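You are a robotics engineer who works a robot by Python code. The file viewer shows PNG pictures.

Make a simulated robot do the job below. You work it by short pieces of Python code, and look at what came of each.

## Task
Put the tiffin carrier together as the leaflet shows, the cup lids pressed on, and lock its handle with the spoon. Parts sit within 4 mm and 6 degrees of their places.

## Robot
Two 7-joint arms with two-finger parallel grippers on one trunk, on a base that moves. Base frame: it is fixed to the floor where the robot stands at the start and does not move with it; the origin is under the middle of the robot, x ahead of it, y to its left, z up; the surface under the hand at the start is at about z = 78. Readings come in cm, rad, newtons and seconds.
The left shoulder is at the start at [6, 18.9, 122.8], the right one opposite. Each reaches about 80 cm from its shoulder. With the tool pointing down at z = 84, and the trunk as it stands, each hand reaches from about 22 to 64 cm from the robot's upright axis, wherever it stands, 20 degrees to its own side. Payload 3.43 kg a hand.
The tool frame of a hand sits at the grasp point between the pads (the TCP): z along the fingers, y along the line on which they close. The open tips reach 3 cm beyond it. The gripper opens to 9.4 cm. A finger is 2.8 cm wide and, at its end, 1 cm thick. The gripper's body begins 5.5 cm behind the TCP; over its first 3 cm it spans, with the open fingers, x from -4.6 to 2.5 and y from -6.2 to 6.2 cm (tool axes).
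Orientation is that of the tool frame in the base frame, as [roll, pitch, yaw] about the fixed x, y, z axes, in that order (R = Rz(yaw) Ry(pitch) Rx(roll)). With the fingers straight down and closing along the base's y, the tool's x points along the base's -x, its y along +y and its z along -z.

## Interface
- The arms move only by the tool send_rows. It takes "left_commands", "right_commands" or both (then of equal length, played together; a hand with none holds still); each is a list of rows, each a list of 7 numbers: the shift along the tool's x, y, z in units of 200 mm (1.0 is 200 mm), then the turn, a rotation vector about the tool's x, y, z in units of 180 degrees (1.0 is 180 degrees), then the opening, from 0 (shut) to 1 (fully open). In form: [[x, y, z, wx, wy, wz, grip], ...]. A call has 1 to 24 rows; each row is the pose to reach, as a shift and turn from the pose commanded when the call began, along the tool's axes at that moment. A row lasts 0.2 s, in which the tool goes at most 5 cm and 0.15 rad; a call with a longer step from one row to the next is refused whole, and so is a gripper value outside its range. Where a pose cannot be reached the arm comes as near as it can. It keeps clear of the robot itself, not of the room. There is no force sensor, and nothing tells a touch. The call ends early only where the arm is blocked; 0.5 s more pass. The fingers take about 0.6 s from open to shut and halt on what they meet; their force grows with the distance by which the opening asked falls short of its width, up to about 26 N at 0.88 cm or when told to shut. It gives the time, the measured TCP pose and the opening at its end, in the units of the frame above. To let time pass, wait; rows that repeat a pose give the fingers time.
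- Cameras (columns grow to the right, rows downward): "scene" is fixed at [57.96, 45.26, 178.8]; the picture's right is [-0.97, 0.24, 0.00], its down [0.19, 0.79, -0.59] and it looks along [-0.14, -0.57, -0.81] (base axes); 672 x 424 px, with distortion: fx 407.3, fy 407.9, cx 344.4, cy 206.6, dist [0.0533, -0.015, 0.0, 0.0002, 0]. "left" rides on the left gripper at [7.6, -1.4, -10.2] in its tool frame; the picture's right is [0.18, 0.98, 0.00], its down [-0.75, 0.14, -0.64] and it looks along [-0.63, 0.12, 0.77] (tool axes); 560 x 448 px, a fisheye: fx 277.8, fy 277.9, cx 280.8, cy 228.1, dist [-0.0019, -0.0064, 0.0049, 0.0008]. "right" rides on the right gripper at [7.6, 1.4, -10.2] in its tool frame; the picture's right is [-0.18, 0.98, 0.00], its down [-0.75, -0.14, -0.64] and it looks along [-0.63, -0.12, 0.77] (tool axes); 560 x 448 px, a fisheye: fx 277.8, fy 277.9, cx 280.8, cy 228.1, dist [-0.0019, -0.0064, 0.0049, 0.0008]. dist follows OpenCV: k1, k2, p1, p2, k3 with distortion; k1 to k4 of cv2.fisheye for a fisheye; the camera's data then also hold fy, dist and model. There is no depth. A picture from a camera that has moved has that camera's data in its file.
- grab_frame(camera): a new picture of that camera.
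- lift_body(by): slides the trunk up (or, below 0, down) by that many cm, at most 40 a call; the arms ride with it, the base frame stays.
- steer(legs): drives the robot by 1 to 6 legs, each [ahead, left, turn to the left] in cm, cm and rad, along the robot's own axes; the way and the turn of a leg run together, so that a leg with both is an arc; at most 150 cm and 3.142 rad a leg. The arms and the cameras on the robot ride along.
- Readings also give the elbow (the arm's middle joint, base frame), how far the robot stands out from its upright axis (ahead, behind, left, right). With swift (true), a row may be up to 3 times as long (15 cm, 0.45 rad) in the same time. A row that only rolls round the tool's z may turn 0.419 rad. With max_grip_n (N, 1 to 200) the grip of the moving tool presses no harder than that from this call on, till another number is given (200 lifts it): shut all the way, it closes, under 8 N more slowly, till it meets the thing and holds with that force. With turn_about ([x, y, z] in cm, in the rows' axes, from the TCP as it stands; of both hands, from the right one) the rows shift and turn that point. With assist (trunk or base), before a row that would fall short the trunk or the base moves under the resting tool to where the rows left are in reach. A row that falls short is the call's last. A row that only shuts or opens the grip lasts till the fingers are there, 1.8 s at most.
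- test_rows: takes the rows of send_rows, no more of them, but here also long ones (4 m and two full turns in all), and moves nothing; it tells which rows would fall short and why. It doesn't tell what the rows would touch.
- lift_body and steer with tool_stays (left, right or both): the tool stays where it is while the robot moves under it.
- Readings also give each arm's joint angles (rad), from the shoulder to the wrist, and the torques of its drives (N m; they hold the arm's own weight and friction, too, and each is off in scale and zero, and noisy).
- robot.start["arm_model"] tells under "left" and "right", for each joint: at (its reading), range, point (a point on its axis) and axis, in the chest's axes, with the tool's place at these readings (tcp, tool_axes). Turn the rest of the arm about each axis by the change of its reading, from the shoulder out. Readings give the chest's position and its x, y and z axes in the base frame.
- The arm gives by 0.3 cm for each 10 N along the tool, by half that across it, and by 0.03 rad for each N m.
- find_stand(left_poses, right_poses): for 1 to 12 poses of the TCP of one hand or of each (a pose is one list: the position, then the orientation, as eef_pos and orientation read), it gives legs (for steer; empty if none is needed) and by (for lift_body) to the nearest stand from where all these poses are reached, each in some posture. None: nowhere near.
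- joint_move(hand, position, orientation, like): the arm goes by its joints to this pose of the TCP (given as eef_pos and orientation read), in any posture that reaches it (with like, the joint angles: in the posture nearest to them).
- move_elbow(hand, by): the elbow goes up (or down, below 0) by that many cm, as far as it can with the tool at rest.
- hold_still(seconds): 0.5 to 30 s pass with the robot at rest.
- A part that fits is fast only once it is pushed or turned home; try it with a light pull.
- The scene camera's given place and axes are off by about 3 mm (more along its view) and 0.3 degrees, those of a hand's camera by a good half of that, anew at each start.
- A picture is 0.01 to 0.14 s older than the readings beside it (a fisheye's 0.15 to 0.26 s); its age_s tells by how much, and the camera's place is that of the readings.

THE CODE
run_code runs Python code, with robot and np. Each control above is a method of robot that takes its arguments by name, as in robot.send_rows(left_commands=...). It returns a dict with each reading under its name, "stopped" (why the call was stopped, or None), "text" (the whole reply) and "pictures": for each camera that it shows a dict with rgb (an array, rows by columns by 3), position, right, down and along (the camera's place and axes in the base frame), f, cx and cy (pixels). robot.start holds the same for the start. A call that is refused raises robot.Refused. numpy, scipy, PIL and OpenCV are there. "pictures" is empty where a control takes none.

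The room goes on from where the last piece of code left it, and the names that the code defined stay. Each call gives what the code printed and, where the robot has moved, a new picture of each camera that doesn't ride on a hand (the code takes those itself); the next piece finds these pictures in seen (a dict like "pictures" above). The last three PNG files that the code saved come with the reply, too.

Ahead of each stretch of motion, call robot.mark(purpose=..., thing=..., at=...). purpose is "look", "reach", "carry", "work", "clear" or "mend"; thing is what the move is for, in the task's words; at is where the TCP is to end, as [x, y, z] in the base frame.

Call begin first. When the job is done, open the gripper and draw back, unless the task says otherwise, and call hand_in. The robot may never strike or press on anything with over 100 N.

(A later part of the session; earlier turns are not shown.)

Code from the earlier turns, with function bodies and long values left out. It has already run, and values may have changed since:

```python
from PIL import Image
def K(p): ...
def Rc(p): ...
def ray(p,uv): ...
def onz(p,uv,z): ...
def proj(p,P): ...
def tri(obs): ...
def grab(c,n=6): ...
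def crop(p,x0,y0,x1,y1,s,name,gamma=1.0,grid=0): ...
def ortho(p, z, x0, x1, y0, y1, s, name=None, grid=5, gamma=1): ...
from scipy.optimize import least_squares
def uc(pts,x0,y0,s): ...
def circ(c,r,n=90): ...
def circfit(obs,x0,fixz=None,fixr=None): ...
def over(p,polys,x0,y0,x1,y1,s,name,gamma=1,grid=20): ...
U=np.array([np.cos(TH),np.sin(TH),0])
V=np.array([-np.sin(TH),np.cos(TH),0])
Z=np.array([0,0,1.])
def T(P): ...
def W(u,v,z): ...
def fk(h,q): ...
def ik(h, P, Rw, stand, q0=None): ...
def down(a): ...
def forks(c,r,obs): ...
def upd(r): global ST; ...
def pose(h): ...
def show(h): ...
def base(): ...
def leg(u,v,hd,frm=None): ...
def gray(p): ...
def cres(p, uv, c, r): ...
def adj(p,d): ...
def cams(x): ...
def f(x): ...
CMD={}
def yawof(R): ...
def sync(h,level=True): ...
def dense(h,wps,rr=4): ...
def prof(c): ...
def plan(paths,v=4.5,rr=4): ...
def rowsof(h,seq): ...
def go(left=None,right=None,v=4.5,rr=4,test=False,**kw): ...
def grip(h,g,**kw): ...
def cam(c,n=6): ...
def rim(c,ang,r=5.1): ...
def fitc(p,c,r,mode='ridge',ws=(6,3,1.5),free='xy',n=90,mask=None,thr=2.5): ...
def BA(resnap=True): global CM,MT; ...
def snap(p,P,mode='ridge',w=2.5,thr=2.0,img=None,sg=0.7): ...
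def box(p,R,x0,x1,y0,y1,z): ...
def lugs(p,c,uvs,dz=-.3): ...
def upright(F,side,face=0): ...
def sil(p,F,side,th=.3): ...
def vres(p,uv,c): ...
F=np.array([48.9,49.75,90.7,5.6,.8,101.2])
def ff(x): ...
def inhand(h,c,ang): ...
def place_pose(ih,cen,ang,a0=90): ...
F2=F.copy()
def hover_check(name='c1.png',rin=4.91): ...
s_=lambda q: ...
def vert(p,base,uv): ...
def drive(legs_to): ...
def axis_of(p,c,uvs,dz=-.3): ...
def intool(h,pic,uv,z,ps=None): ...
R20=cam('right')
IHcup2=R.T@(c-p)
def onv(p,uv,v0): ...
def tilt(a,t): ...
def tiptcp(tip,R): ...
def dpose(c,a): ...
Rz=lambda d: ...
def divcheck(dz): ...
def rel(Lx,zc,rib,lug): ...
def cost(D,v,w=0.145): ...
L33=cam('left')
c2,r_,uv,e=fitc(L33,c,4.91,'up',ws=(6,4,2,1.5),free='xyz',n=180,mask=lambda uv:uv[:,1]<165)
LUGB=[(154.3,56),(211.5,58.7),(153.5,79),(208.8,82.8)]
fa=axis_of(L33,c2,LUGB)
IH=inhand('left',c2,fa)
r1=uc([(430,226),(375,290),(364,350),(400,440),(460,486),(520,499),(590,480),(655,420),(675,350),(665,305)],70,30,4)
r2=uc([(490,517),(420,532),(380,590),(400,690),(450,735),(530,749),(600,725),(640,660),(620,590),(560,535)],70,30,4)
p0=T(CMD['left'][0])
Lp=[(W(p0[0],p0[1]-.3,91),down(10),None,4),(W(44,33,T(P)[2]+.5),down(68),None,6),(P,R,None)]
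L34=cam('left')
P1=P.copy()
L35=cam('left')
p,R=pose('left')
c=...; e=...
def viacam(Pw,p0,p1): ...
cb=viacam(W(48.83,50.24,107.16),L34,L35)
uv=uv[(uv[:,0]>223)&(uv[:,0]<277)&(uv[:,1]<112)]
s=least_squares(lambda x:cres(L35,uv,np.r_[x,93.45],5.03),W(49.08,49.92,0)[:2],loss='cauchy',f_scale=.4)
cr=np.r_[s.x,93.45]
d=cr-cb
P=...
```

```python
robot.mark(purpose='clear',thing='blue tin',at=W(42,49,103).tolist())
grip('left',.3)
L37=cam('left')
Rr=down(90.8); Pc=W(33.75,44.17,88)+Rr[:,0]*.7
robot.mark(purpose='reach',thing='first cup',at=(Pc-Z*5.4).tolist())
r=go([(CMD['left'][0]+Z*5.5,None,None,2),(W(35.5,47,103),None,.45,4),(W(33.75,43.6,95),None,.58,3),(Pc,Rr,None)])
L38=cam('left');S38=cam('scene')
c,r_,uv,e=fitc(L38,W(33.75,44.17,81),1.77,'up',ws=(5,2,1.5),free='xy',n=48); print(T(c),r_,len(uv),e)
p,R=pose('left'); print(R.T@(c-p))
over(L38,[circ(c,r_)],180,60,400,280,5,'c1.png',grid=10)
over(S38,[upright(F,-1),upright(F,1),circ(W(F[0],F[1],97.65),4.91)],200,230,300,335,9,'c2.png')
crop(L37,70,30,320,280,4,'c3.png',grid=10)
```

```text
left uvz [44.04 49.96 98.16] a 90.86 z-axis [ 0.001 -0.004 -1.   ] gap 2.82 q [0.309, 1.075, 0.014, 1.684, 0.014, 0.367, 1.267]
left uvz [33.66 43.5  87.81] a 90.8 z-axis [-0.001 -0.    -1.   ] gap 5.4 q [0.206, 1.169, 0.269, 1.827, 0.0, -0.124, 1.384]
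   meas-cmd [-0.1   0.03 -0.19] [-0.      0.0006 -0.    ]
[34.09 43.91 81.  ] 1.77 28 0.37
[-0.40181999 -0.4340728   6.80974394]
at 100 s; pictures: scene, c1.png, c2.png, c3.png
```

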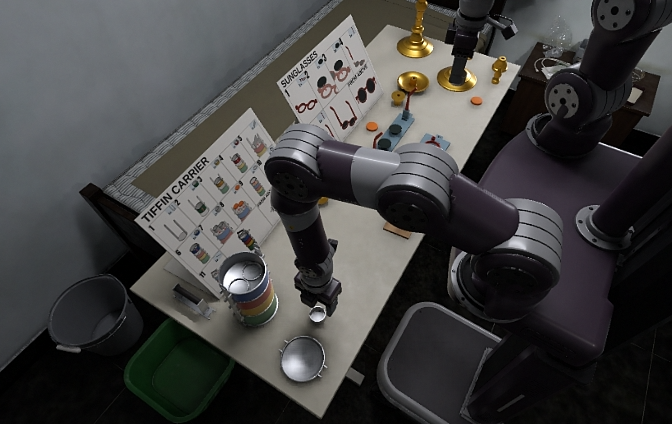

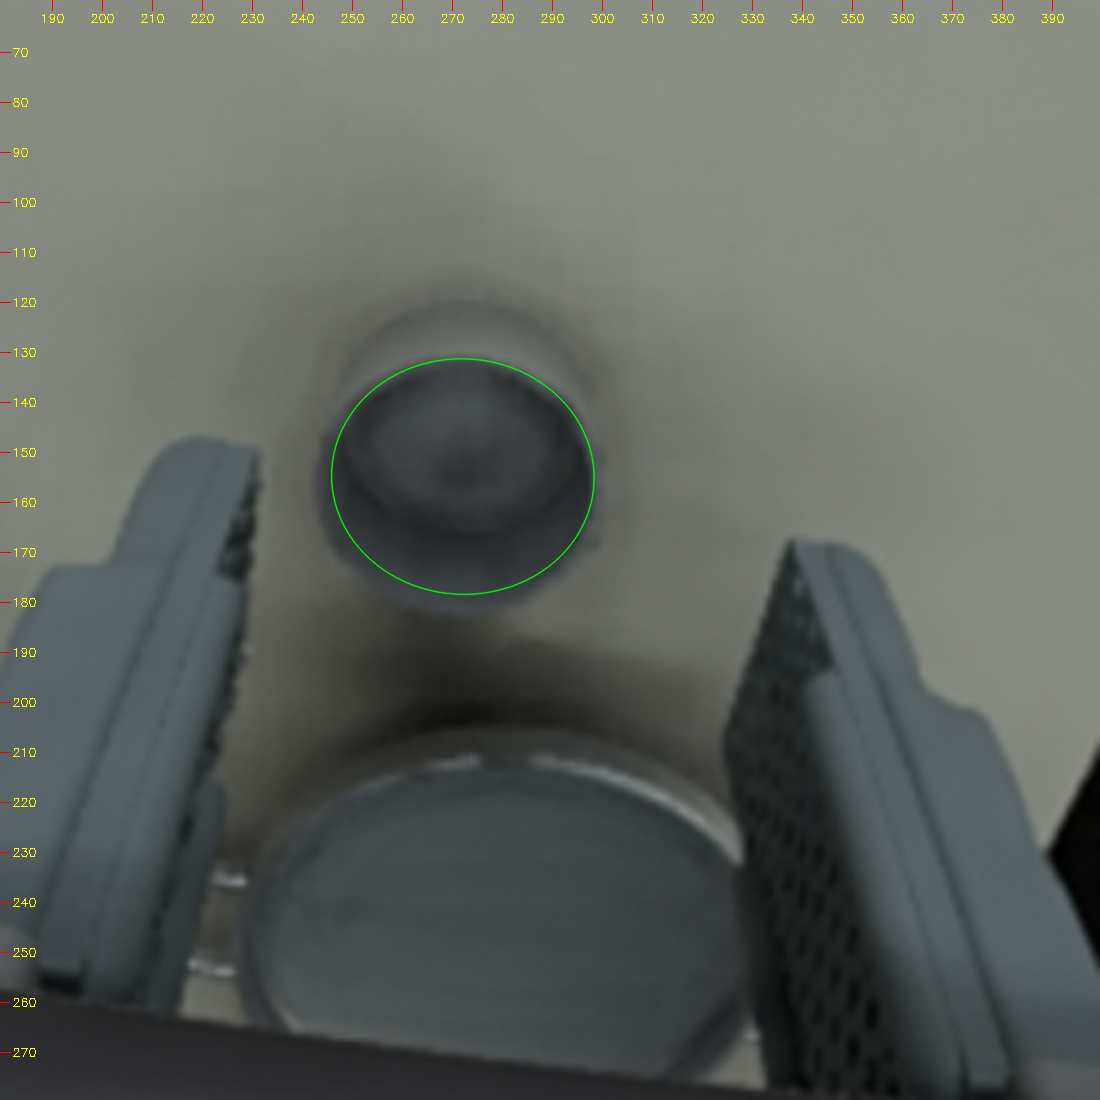

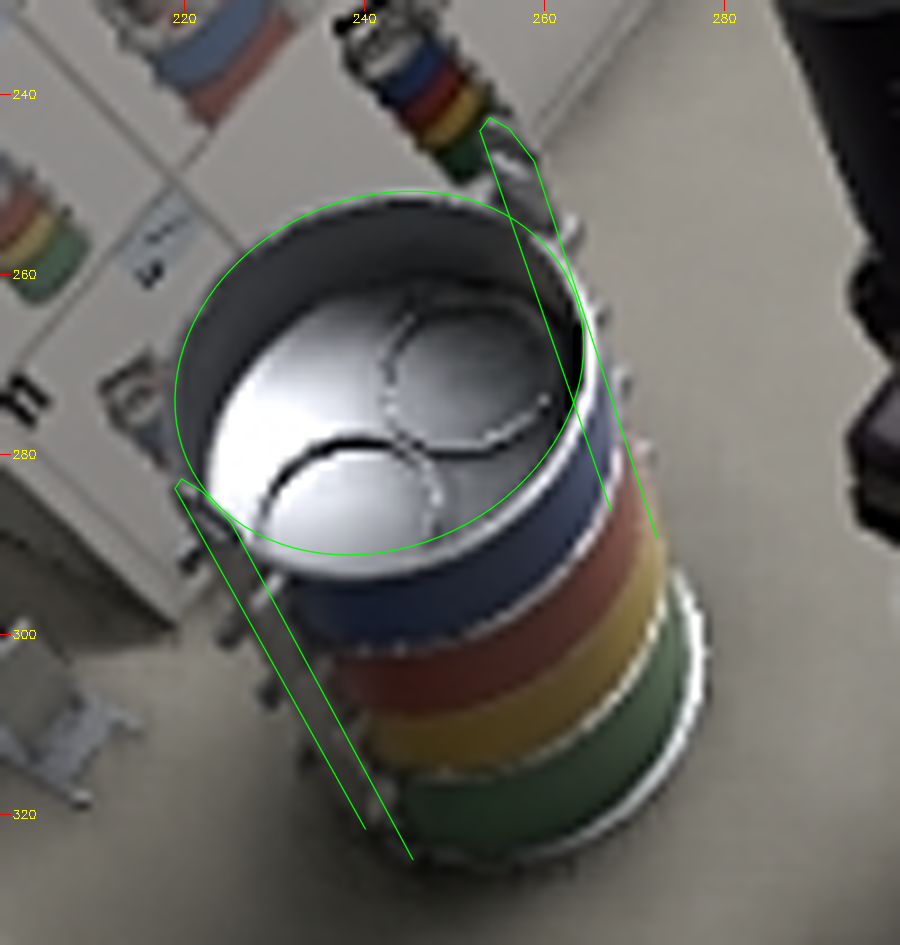

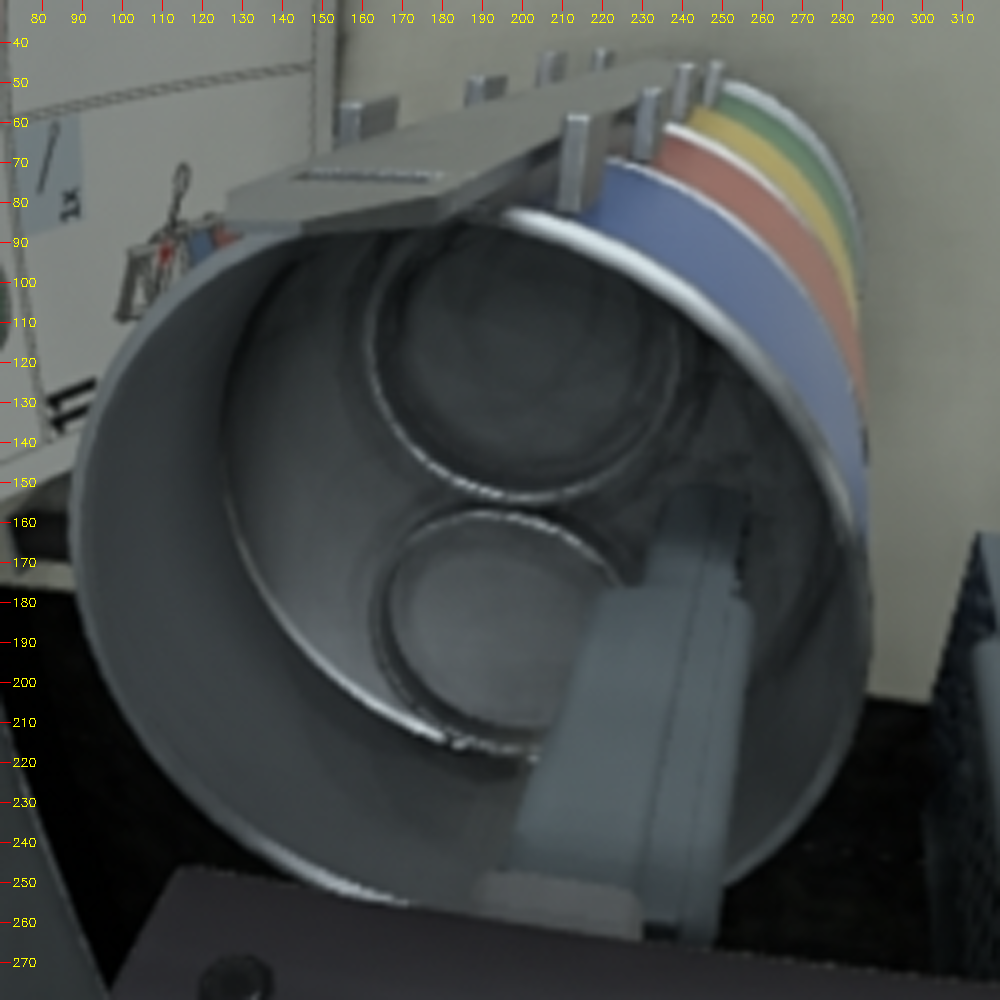

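```python
a=intool('left',L38,(231.5,149),3); b=intool('left',L38,(338,167.3),3); print(a,b)
pts=uc([(317,480),(345,400),(400,365),(460,353),(540,375),(603,480),(580,560),(520,603),(455,614),(380,592),(335,545)],180,60,5)
x,e=circfit([(L38,pts)],list(c)+[1.97],fixz=81.0,fixr=1.97); c=x[:3]; off=R.T@(c-p); print(T(c),e,off)
yo=(a[1]+b[1])/2; xo=(a[0]+b[0])/2-1.38
P=CMD['left'][0]+R@np.array([off[0]-xo+.7,off[1]-yo,0]); P[2]=82.8
r=go([(P,None,None)],v=2.2)
if not r['stopped']: grip('left',0,max_grip_n=15)
L39=cam('left'); ps39=pose('left')
crop(L39,220,130,350,260,8,'c1.png',grid=10,gamma=.8)
```

```text
[ 1.42 -2.77  3.  ] [1.39 2.99 3.  ]
[34.09 44.03 81.  ] 0.28 [-0.52808237 -0.43811999  6.80974154]
left uvz [34.3  43.31 82.74] a 90.85 z-axis [-0.002 -0.    -1.   ] gap 5.4 q [0.201, 1.34, 0.264, 1.655, 0.0, -0.115, 1.389]
   meas-cmd [-0.01 -0.02 -0.06] [-0.      0.0016  0.001 ]
left uvz [34.31 43.35 82.72] a 90.8 z-axis [-0.002 -0.001 -1.   ] gap 3.9 q [0.202, 1.339, 0.265, 1.651, -0.021, -0.112, 1.405]
at 103 s; pictures: scene, c1.png
```

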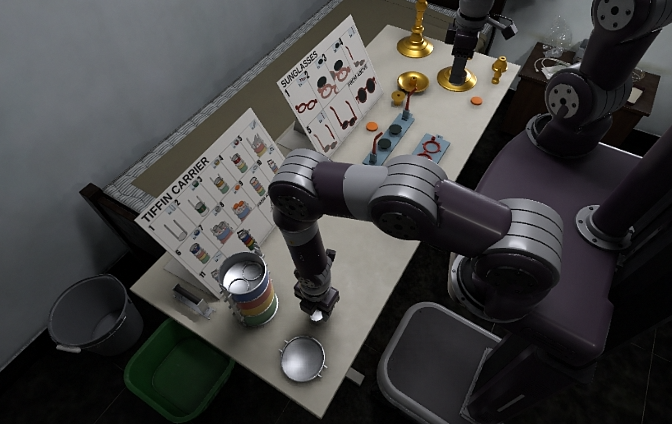

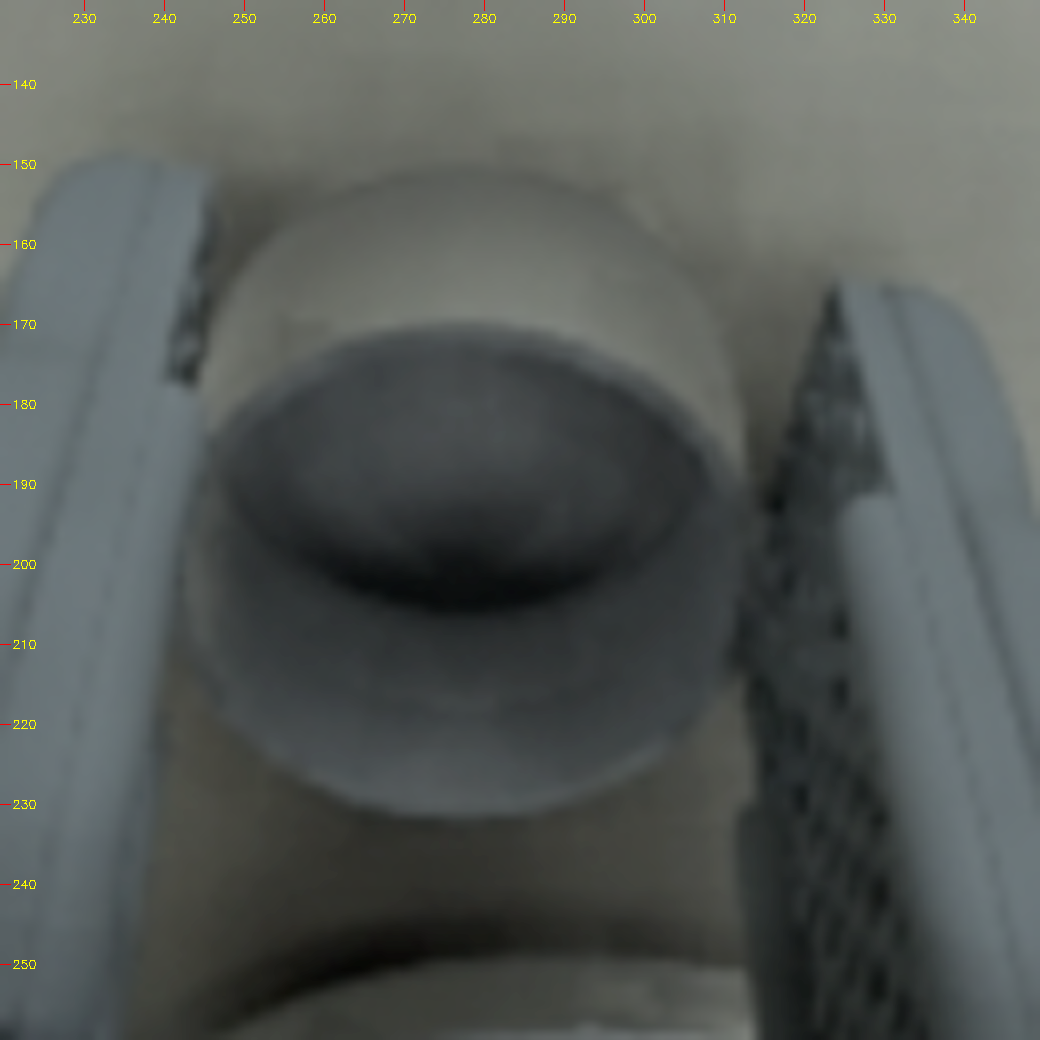

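```python
pts=uc([(470,322),(330,348),(225,425),(184,555),(220,705),(330,795),(460,820),(600,785),(710,690),(748,550),(700,430),(600,350)],220,130,8)
x,e=circfit([(L39,pts)],list(c)+[1.97],fixz=81.0); print(T(x[:3]),x[3],e); ct=x[:3].copy()
pts=uc([(470,165),(330,205),(230,310),(620,205),(720,325)],220,130,8)
x,e=circfit([(L39,pts)],list(c)+[1.97],fixz=78.0,fixr=x[3]); print(T(x[:3]),e); cbm=x[:3].copy()
CUPB=np.r_[(ct[:2]+cbm[:2])/2,78.0]
ihb=ps39[1].T@(CUPB-ps39[0]); print(ihb)
def seat(cen,ax,side): return np.array(cen)+side*2.32*(U*np.cos(np.radians(ax))+V*np.sin(np.radians(ax)))
Rr=down(91.0); sp=seat(W(49.0,49.92,98.5),91.2,1); P=sp-Rr@ihb; print(T(P))
robot.mark(purpose='carry',thing='first cup',at=W(*T(P)[:2],98.3).tolist())
Lp=[(W(34.5,44,96),None,None,5),(W(39,50.5,105.2),Rr,None,4),(P+Z*.8,None,None,.8),(P,None,None)]
go(Lp,test=True)
r=go(Lp,v=4)
L40=cam('left')
cB,r_,uv,e=fitc(L40,W(49.0,49.92,97.65),4.91,'up',ws=(5,3,1.5),free='xy',n=180,mask=lambda uv:uv[:,1]<145); print('blue',T(cB),len(uv),e)
cb=viacam(CUPB,L39,L40); print('cup bottom',T(cb))
over(L40,[circ(cB,4.91),circ(seat(cB-Z*3.6,91.2,1),2.16),circ(seat(cB-Z*3.6,91.2,-1),2.16),circ(cb,1.97)],180,40,400,260,5,'c1.png',grid=10,gamma=.8)
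```

```text
[34.31 44.2  81.  ] 1.93 0.83
[34.21 44.41 78.  ] 0.5
[-0.95955791  0.03702235  4.71910775]
[ 49.01  51.28 103.22]
9 every row is in reach
left uvz [ 49.14  51.41 103.11] a 90.8 z-axis [-0.002 -0.003 -1.   ] gap 3.9 q [0.307, 1.052, -0.01, 1.475, 0.005, 0.625, 1.278]
   meas-cmd [ 0.14  0.13 -0.11] [-0.003   0.0015 -0.0035]
blue [49.22 49.96 97.65] 94 0.27
cup bottom [49.13 52.39 98.47]
at 105 s; pictures: scene, c1.png
```

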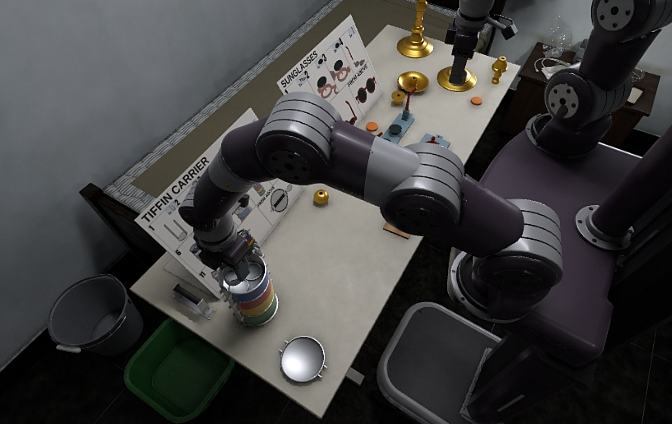

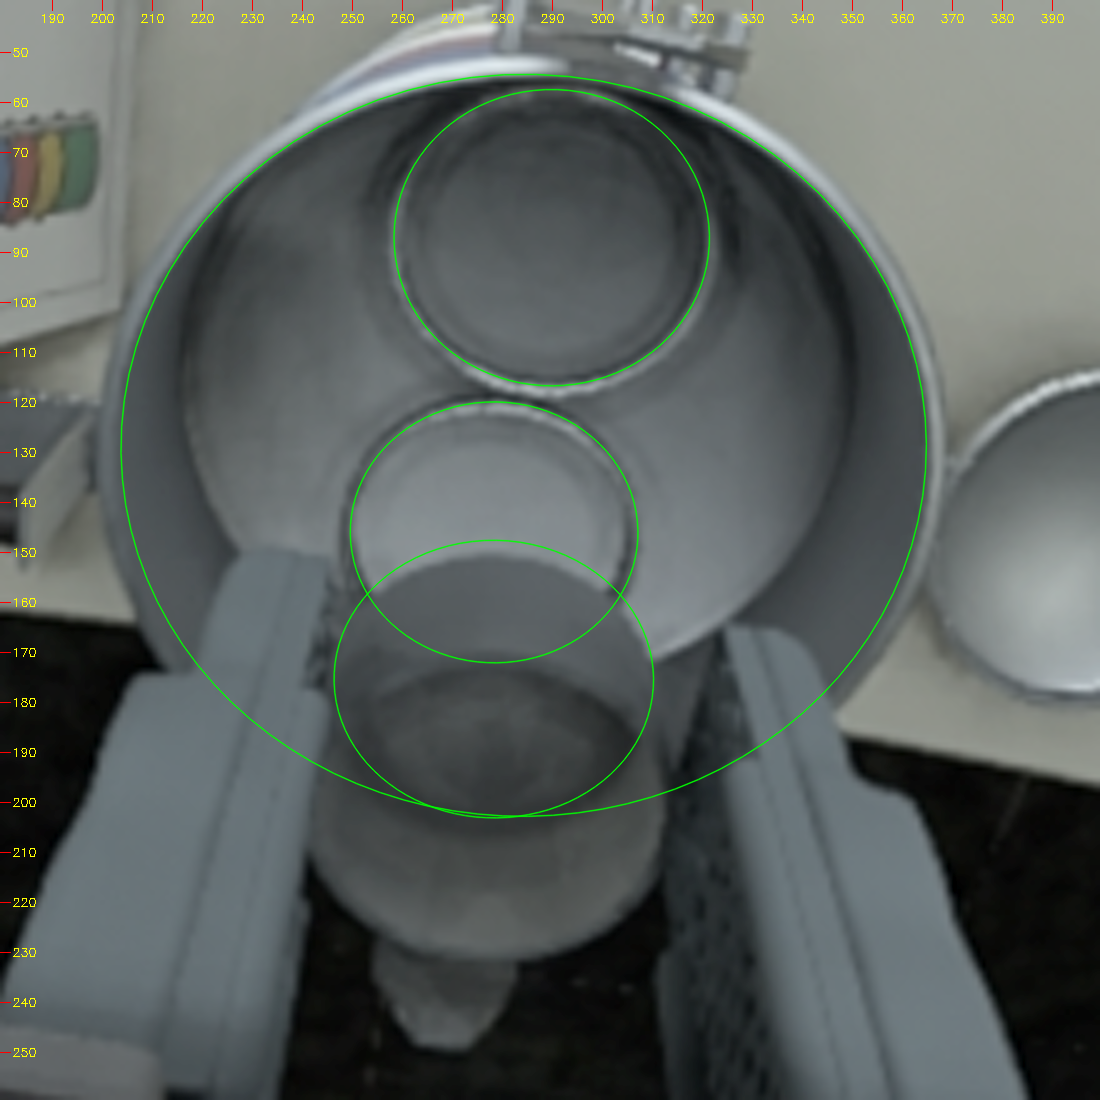

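```python
r=go([(CMD['left'][0]+W(.02,-.03,-4.05),None,None)],v=1.5)
L41=cam('left',8)
cB,r_,uv,e=fitc(L41,cB,4.91,'up',ws=(5,3,1.5),free='xy',n=180,mask=lambda uv:(uv[:,1]<150)&((uv[:,0]<262)|(uv[:,0]>335))); print('blue',T(cB),len(uv),e)
cb=viacam(CUPB,L39,L41); print('cup bottom',T(cb),'seat',T(seat(cB-Z*3.55,91.2,1)))
over(L41,[circ(seat(cB-Z*3.55,91.2,1),2.16)[::6]+0 for _ in range(0)]+[[q] for q in circ(seat(cB-Z*3.55,91.2,1),2.16,25)]+[[q] for q in circ(seat(cB-Z*3.55,91.2,-1),2.16,25)],225,70,345,200,9,'c1.png',grid=10,gamma=.7)
```

```text
left uvz [49.07 51.38 99.13] a 90.8 z-axis [-0.002 -0.003 -1.   ] gap 3.9 q [0.305, 1.145, 0.014, 1.415, 0.005, 0.569, 1.278]
   meas-cmd [ 0.04  0.13 -0.04] [-0.003   0.0015 -0.0035]
blue [49.03 49.9  97.65] 59 0.18
cup bottom [48.94 52.27 94.26] seat [48.98 52.22 94.1 ]
at 107 s; pictures: scene, c1.png
```

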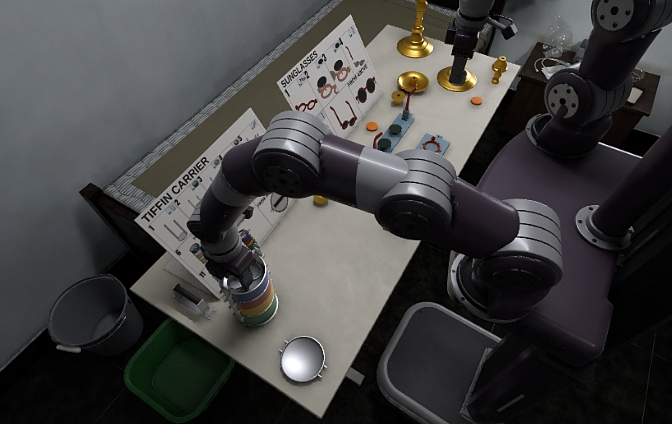

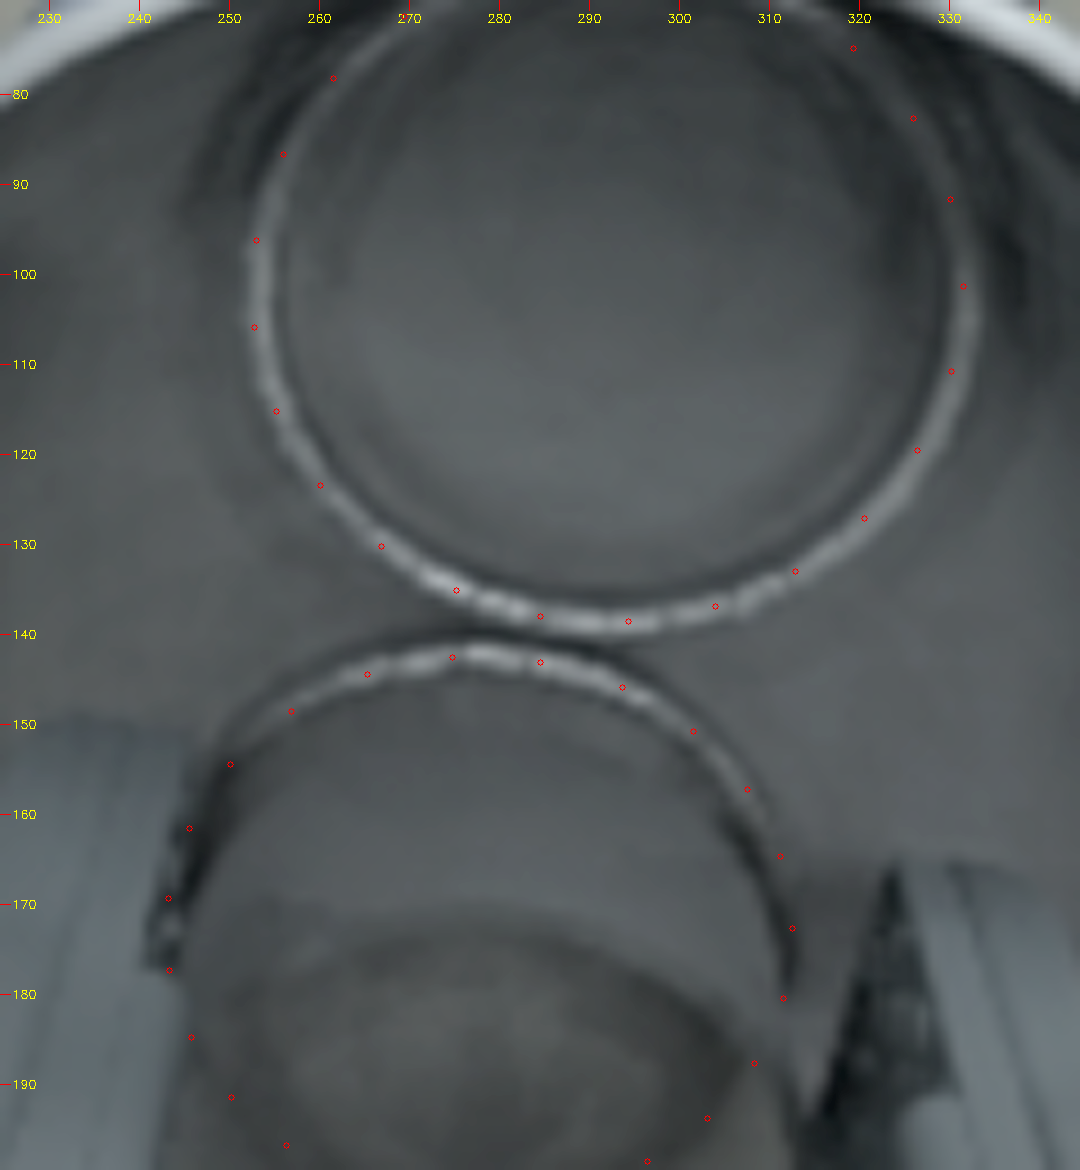

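```python
r=go([(CMD['left'][0]+W(.02,0,-.7),None,None)],v=.8)
L42=cam('left')
robot.mark(purpose='clear',thing='first cup',at=W(49,51.3,105).tolist())
grip('left',.49)
L43=cam('left')
a=crop(L42,225,110,345,250,5,'c1.png',grid=10,gamma=.7);b=crop(L43,225,110,345,250,5,'c1.png',grid=10,gamma=.7)
Image.fromarray(np.hstack([a,b])).save('c1.png')
st=(-3,44,0,129.3)
print([ik('right',W(49,48.2,z),down(91),st) for z in (98,103.5,106)])
```

```text
left uvz [48.88 51.33 98.31] a 90.8 z-axis [-0.004 -0.003 -1.   ] gap 3.9 q [0.304, 1.161, 0.019, 1.407, 0.005, 0.559, 1.279]
   meas-cmd [-0.16  0.08 -0.16] [-0.0031  0.0035 -0.0035]
left uvz [48.99 51.36 98.26] a 91.37 z-axis [-0.002 -0.004 -1.   ] gap 4.58 q [0.305, 1.159, 0.019, 1.407, 0.005, 0.559, 1.286]
[(array([-0.46,  1.28, -0.09,  1.23,  0.  ,  0.72, -1.12]), 0.0), (array([-0.46,  1.06,  0.  ,  1.35,  0.  ,  0.69, -1.12]), 1.44), (array([-0.46,  1.24, -0.37,  1.45,  0.  ,  0.83, -1.12]), 0.0)]
at 108 s; pictures: scene, c1.png
```

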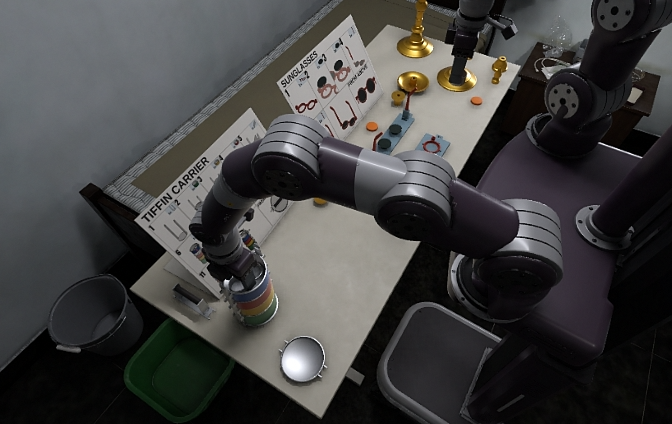

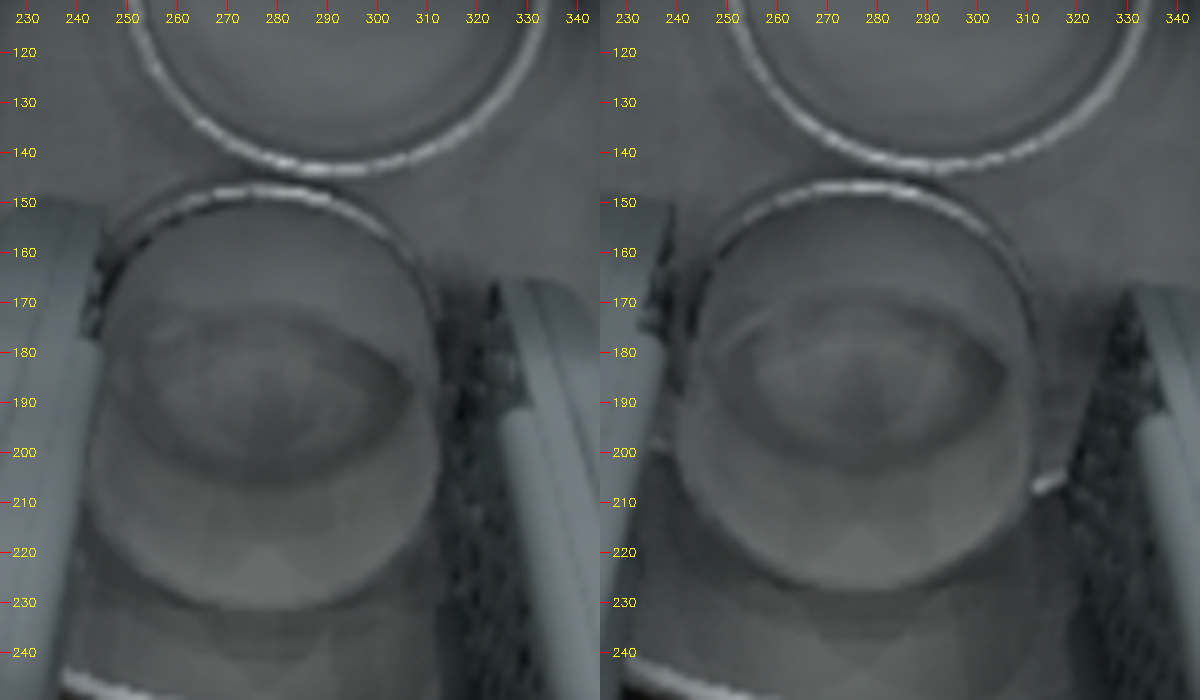

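```python
sync('right',False)
Lp=[(CMD['left'][0]+Z*6.5,None,None,1.5),(W(38,49,106),down(80),None,4),(W(31,44,106),down(45),.66)]
Rp=[(W(35,6,108),down(91),None)]
go(Lp,Rp,test=True)
r=go(Lp,Rp,v=3.5)
robot.mark(purpose='carry',thing='second cup',at=W(49,48.3,98.1).tolist())
drive([(-3,44,0)])
R44=cam('right');S44=cam('scene')
p,R=pose('right'); c,r_,uv,e=fitc(R44,p+R@IHcup2,1.77,'up',ws=(4,2,1.5),free='xyz',n=48); print(R.T@(c-p),IHcup2,e)
over(R44,[circ(c,1.77),upright(F2,-1),upright(F2,1)],0,0,560,330,2,'c1.png',grid=40)
over(S44,[upright(F,-1),upright(F,1)],200,230,300,335,9,'c2.png')
```

```text
11 every row is in reach
left uvz [ 31.02  43.89 105.96] a 45.29 z-axis [ 0. -0. -1.] gap 6.24 q [0.244, 0.531, 0.283, 2.217, 0.002, 0.11, 0.546]
   meas-cmd [ 0.02 -0.11 -0.04] [-0.0004 -0.0004  0.0051]
right uvz [ 35.1    6.11 108.08] a 90.8 z-axis [ 0.005  0.    -1.   ] gap 3.88 q [-0.209, 0.229, 0.756, 1.758, 0.0, 0.393, -1.379]
   meas-cmd [0.1  0.11 0.08] [ 0.0001 -0.0046 -0.0035]
base [-3.06 43.13] -0.05 chest [ -2.63  43.75 130.86]
left uvz [ 30.83  69.33 105.96] a 45.47 z-axis [ 0.    -0.002 -1.   ] gap 6.24 q [0.246, 0.531, 0.283, 2.217, 0.003, 0.11, 0.545]
right uvz [ 35.31  31.63 108.06] a 91.08 z-axis [ 0.004 -0.001 -1.   ] gap 3.88 q [-0.211, 0.23, 0.756, 1.758, -0.002, 0.393, -1.375]
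[1.10361571 0.27678791 0.94243046] [0.70899638 0.05947099 1.46167236] 0.23
at 113 s; pictures: scene, c1.png, c2.png
```

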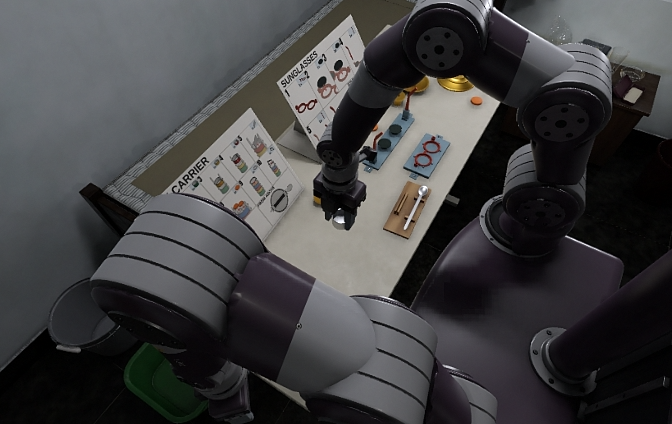

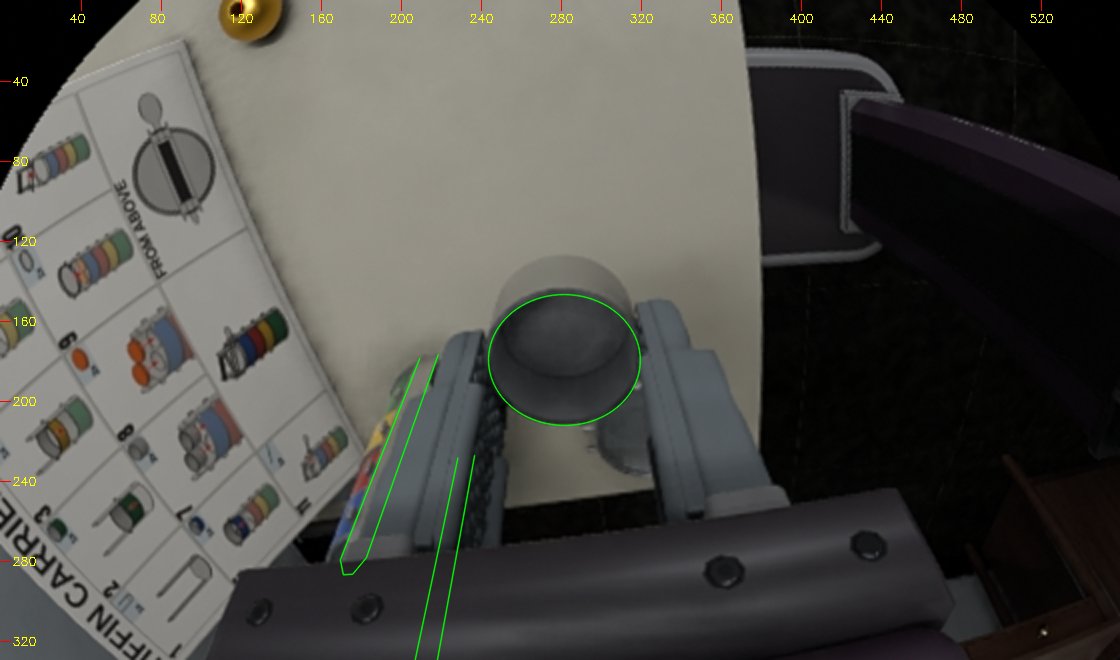

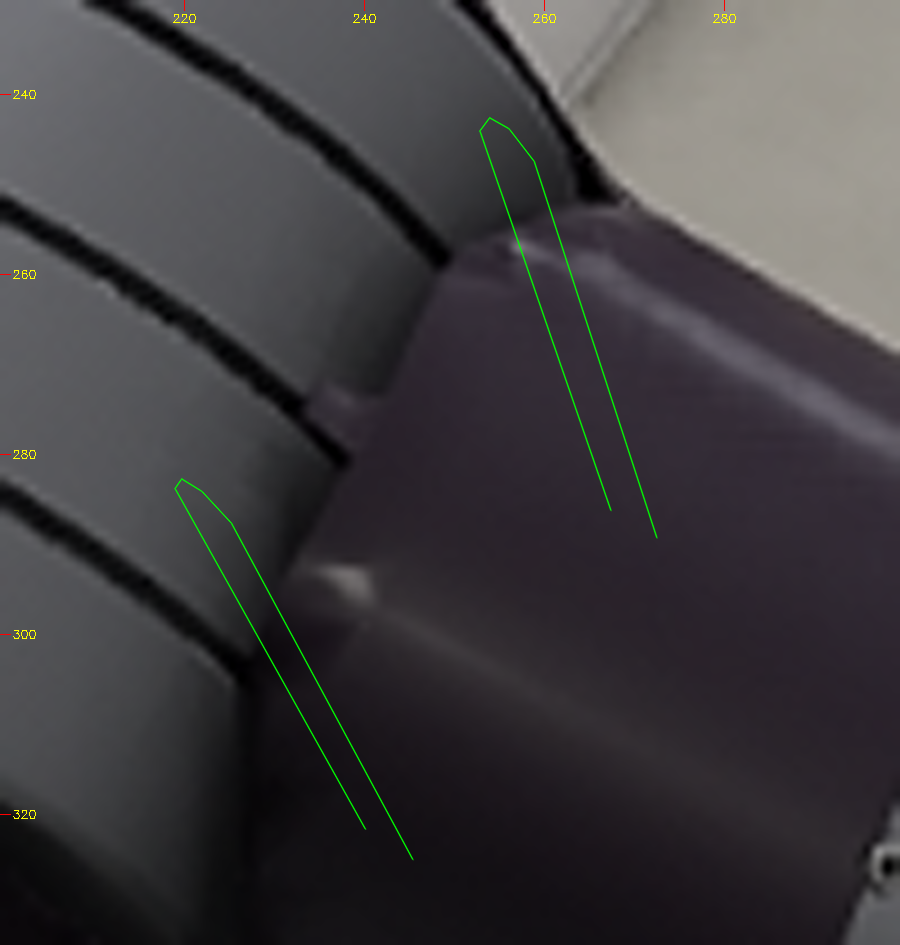

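```python
CUP2B=W(68.26,-46.81,78.0)
ih2=IHcup2+np.array([0,0,3.05])
Rr=down(91.0); sp=seat(W(49.02,49.92,98.5),91.2,-1); P=sp-Rr@ih2; print(T(P))
sync('right',False)
Rp=[(W(42,47.5,106.8),Rr,None,5),(P+Z*2.5,None,None,2),(P,None,None)]
go(None,Rp,test=True)
r=go(None,Rp,v=4)
R45=cam('right',8)
cB,r_,uv,e=fitc(R45,W(49.0,49.92,97.65),4.91,'up',ws=(5,3,1.5),free='xy',n=180,mask=lambda uv:(uv[:,1]<155)&((uv[:,0]<245)|(uv[:,0]>305))); print('blue',T(cB),len(uv),e)
cb=viacam(CUP2B,R20,R45); print('cup bottom',T(cb),'seat',T(seat(cB-Z*3.55,91.2,-1)))
over(R45,[circ(cB,4.91),circ(seat(cB-Z*3.55,91.2,-1),2.16),circ(cb,1.93)],170,60,390,280,5,'c1.png',grid=10,gamma=.7)
```

```text
[ 49.12  48.31 103.01]
7 every row is in reach
right uvz [ 49.07  48.04 102.97] a 91.08 z-axis [ 0.004  0.001 -1.   ] gap 3.88 q [-0.475, 0.962, 0.403, 0.967, -0.002, 0.805, -1.112]
   meas-cmd [-0.04 -0.27 -0.04] [ 0.0011 -0.0036  0.0015]
blue [48.97 49.75 97.65] 46 0.2
cup bottom [49.08 47.35 98.62] seat [49.02 47.43 94.1 ]
at 116 s; pictures: scene, c1.png
```

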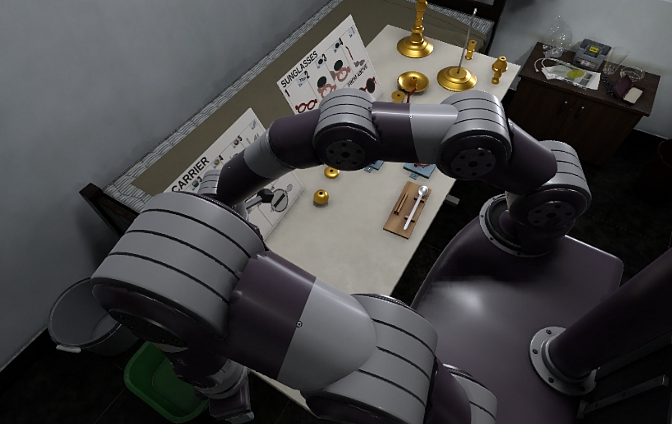

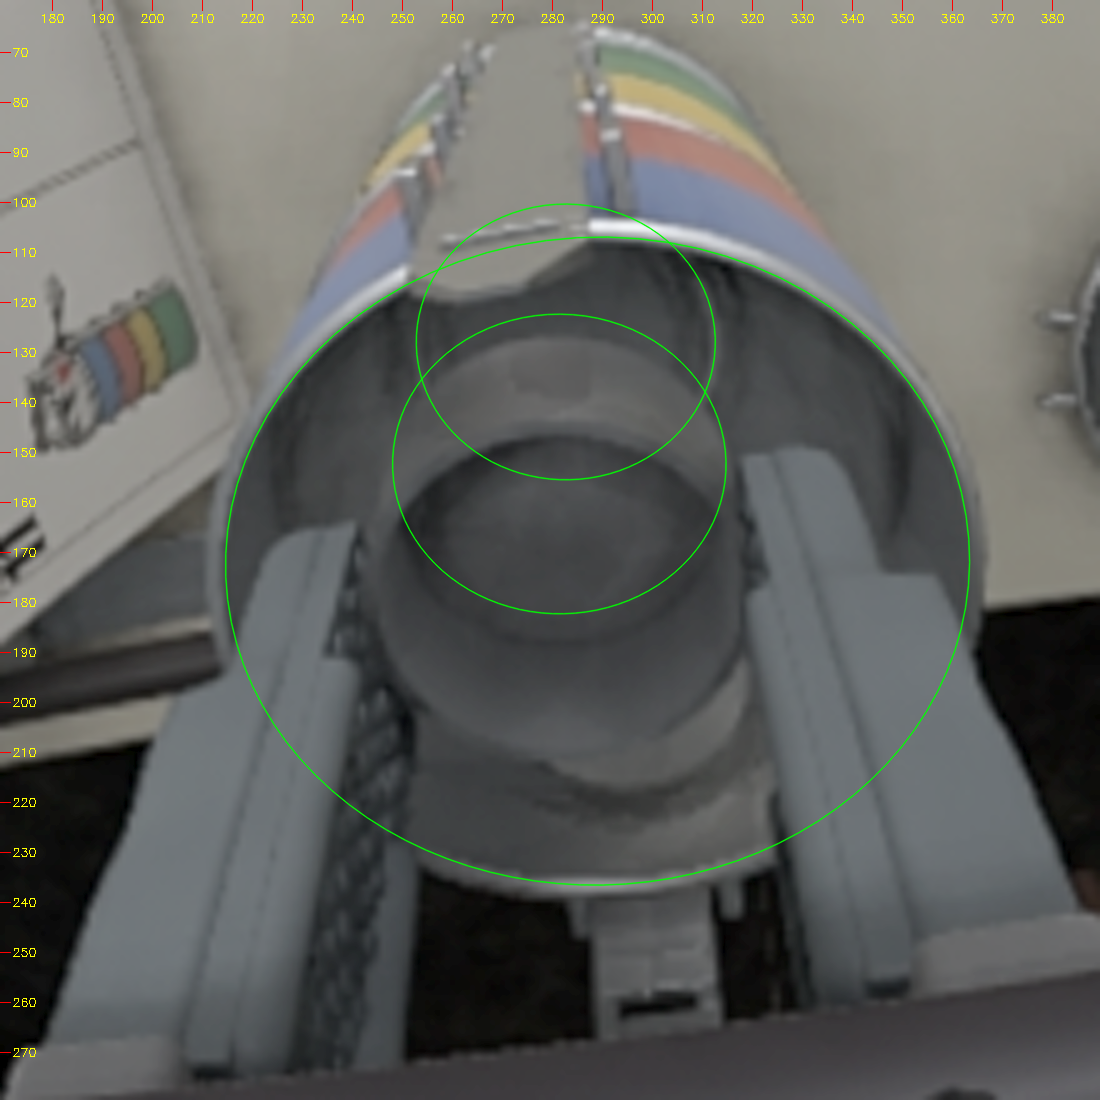

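```python
P=CMD['right'][0]+W(-.06,.06,0)
r=go(None,[(P-Z*.8,None,None,.3),(P-Z*5.1,None,None)],v=1.3)
R46=cam('right',8)
cB,r_,uv,e=fitc(R46,cB,4.91,'up',ws=(5,3,1.5),free='xy',n=180,mask=lambda uv:(uv[:,1]<185)&((uv[:,0]<235)|(uv[:,0]>325))); print('blue',T(cB),len(uv),e)
cb=viacam(CUP2B,R20,R46); print('cup bottom',T(cb),'seat',T(seat(cB-Z*3.55,91.2,-1)))
over(R46,[circ(cB,4.91)],170,90,400,290,5,'c1.png',grid=10,gamma=.7)
```

```text
right uvz [48.99 48.07 97.88] a 91.08 z-axis [ 0.004  0.001 -1.   ] gap 3.88 q [-0.475, 1.089, 0.405, 0.899, -0.003, 0.742, -1.11]
   meas-cmd [-0.06 -0.3  -0.03] [ 0.0011 -0.0036  0.0015]
blue [48.85 49.72 97.65] 30 0.21
cup bottom [48.9  47.23 93.4 ] seat [48.9 47.4 94.1]
at 117 s; pictures: scene, c1.png
```

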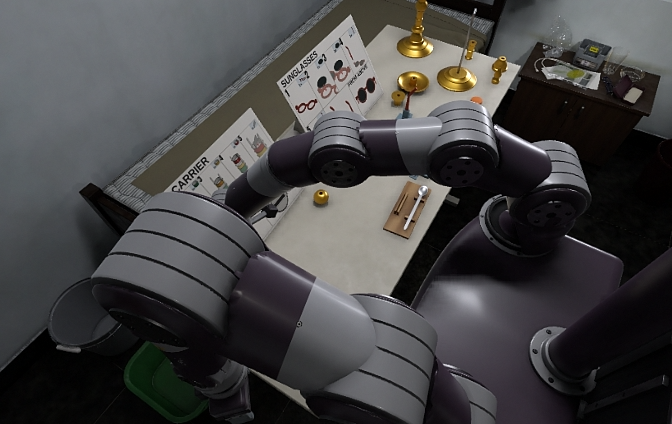

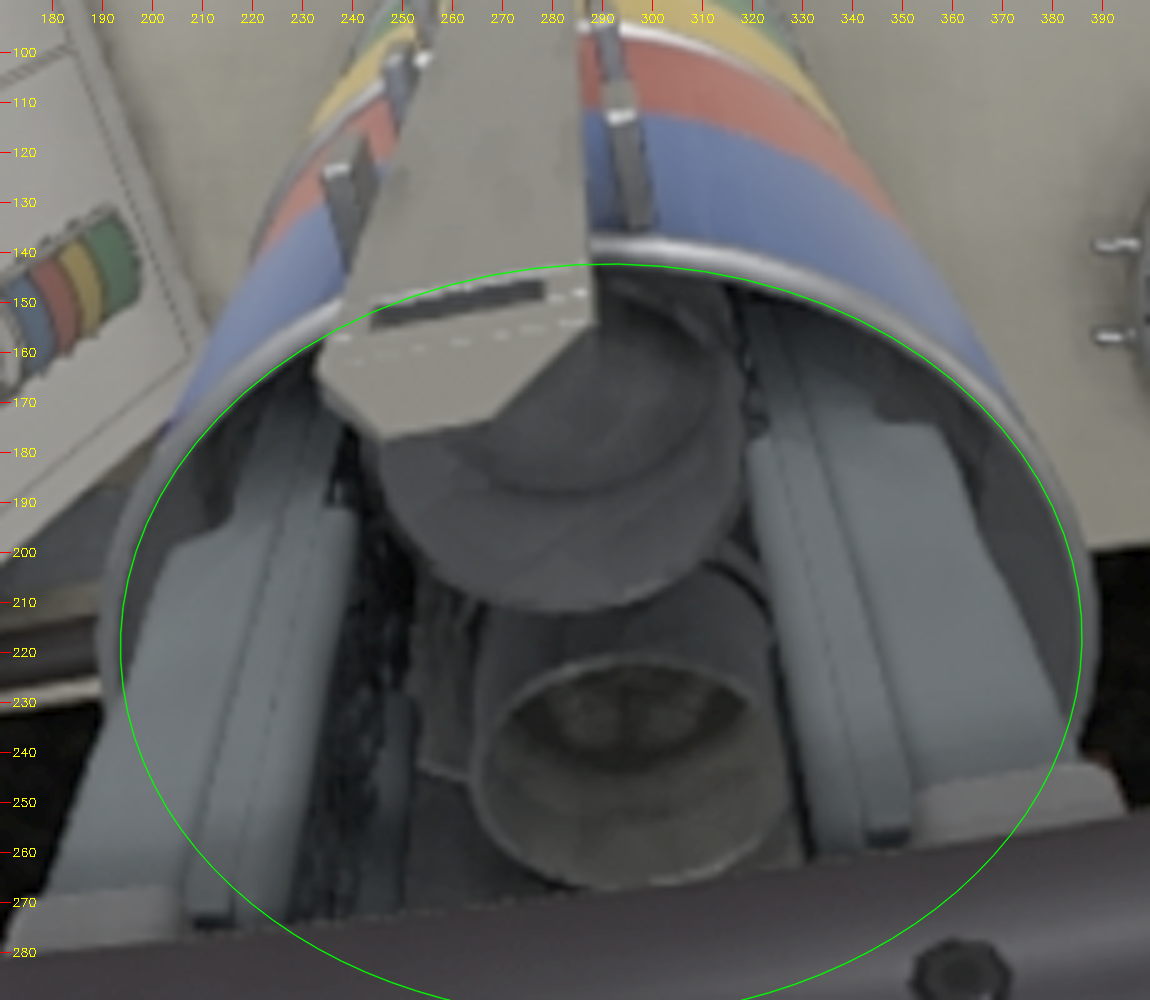

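```python
robot.mark(purpose='clear',thing='second cup',at=W(49,48.3,105).tolist())
grip('right',.475)
r=go(None,[(CMD['right'][0]+W(0,.15,1.5),None,None,.5),(CMD['right'][0]+W(0,.6,7.5),None,None)],v=2.5)
R47=cam('right',10)
cB,r_,uv,e=fitc(R47,cB,4.91,'up',ws=(5,3,1.5),free='xy',n=180,mask=lambda uv:(uv[:,1]<150)&((uv[:,0]<250)|(uv[:,0]>300))); print('blue',T(cB),len(uv),e)
over(R47,[[q] for s_ in(1,-1) for q in circ(seat(cB-Z*1.2,91.2,s_),1.95,17)],205,75,365,225,7,'c1.png',grid=10,gamma=.8)
```

```text
right uvz [49.01 48.03 97.86] a 91.08 z-axis [ 0.002  0.001 -1.   ] gap 4.49 q [-0.475, 1.091, 0.403, 0.897, -0.003, 0.744, -1.112]
right uvz [ 49.05  48.73 105.5 ] a 91.08 z-axis [ 0.004  0.001 -1.   ] gap 4.49 q [-0.487, 0.922, 0.387, 0.984, -0.003, 0.843, -1.1]
   meas-cmd [-0.01 -0.25  0.09] [ 0.0011 -0.0036  0.0015]
blue [48.91 49.82 97.65] 62 0.19
at 119 s; pictures: scene, c1.png
```

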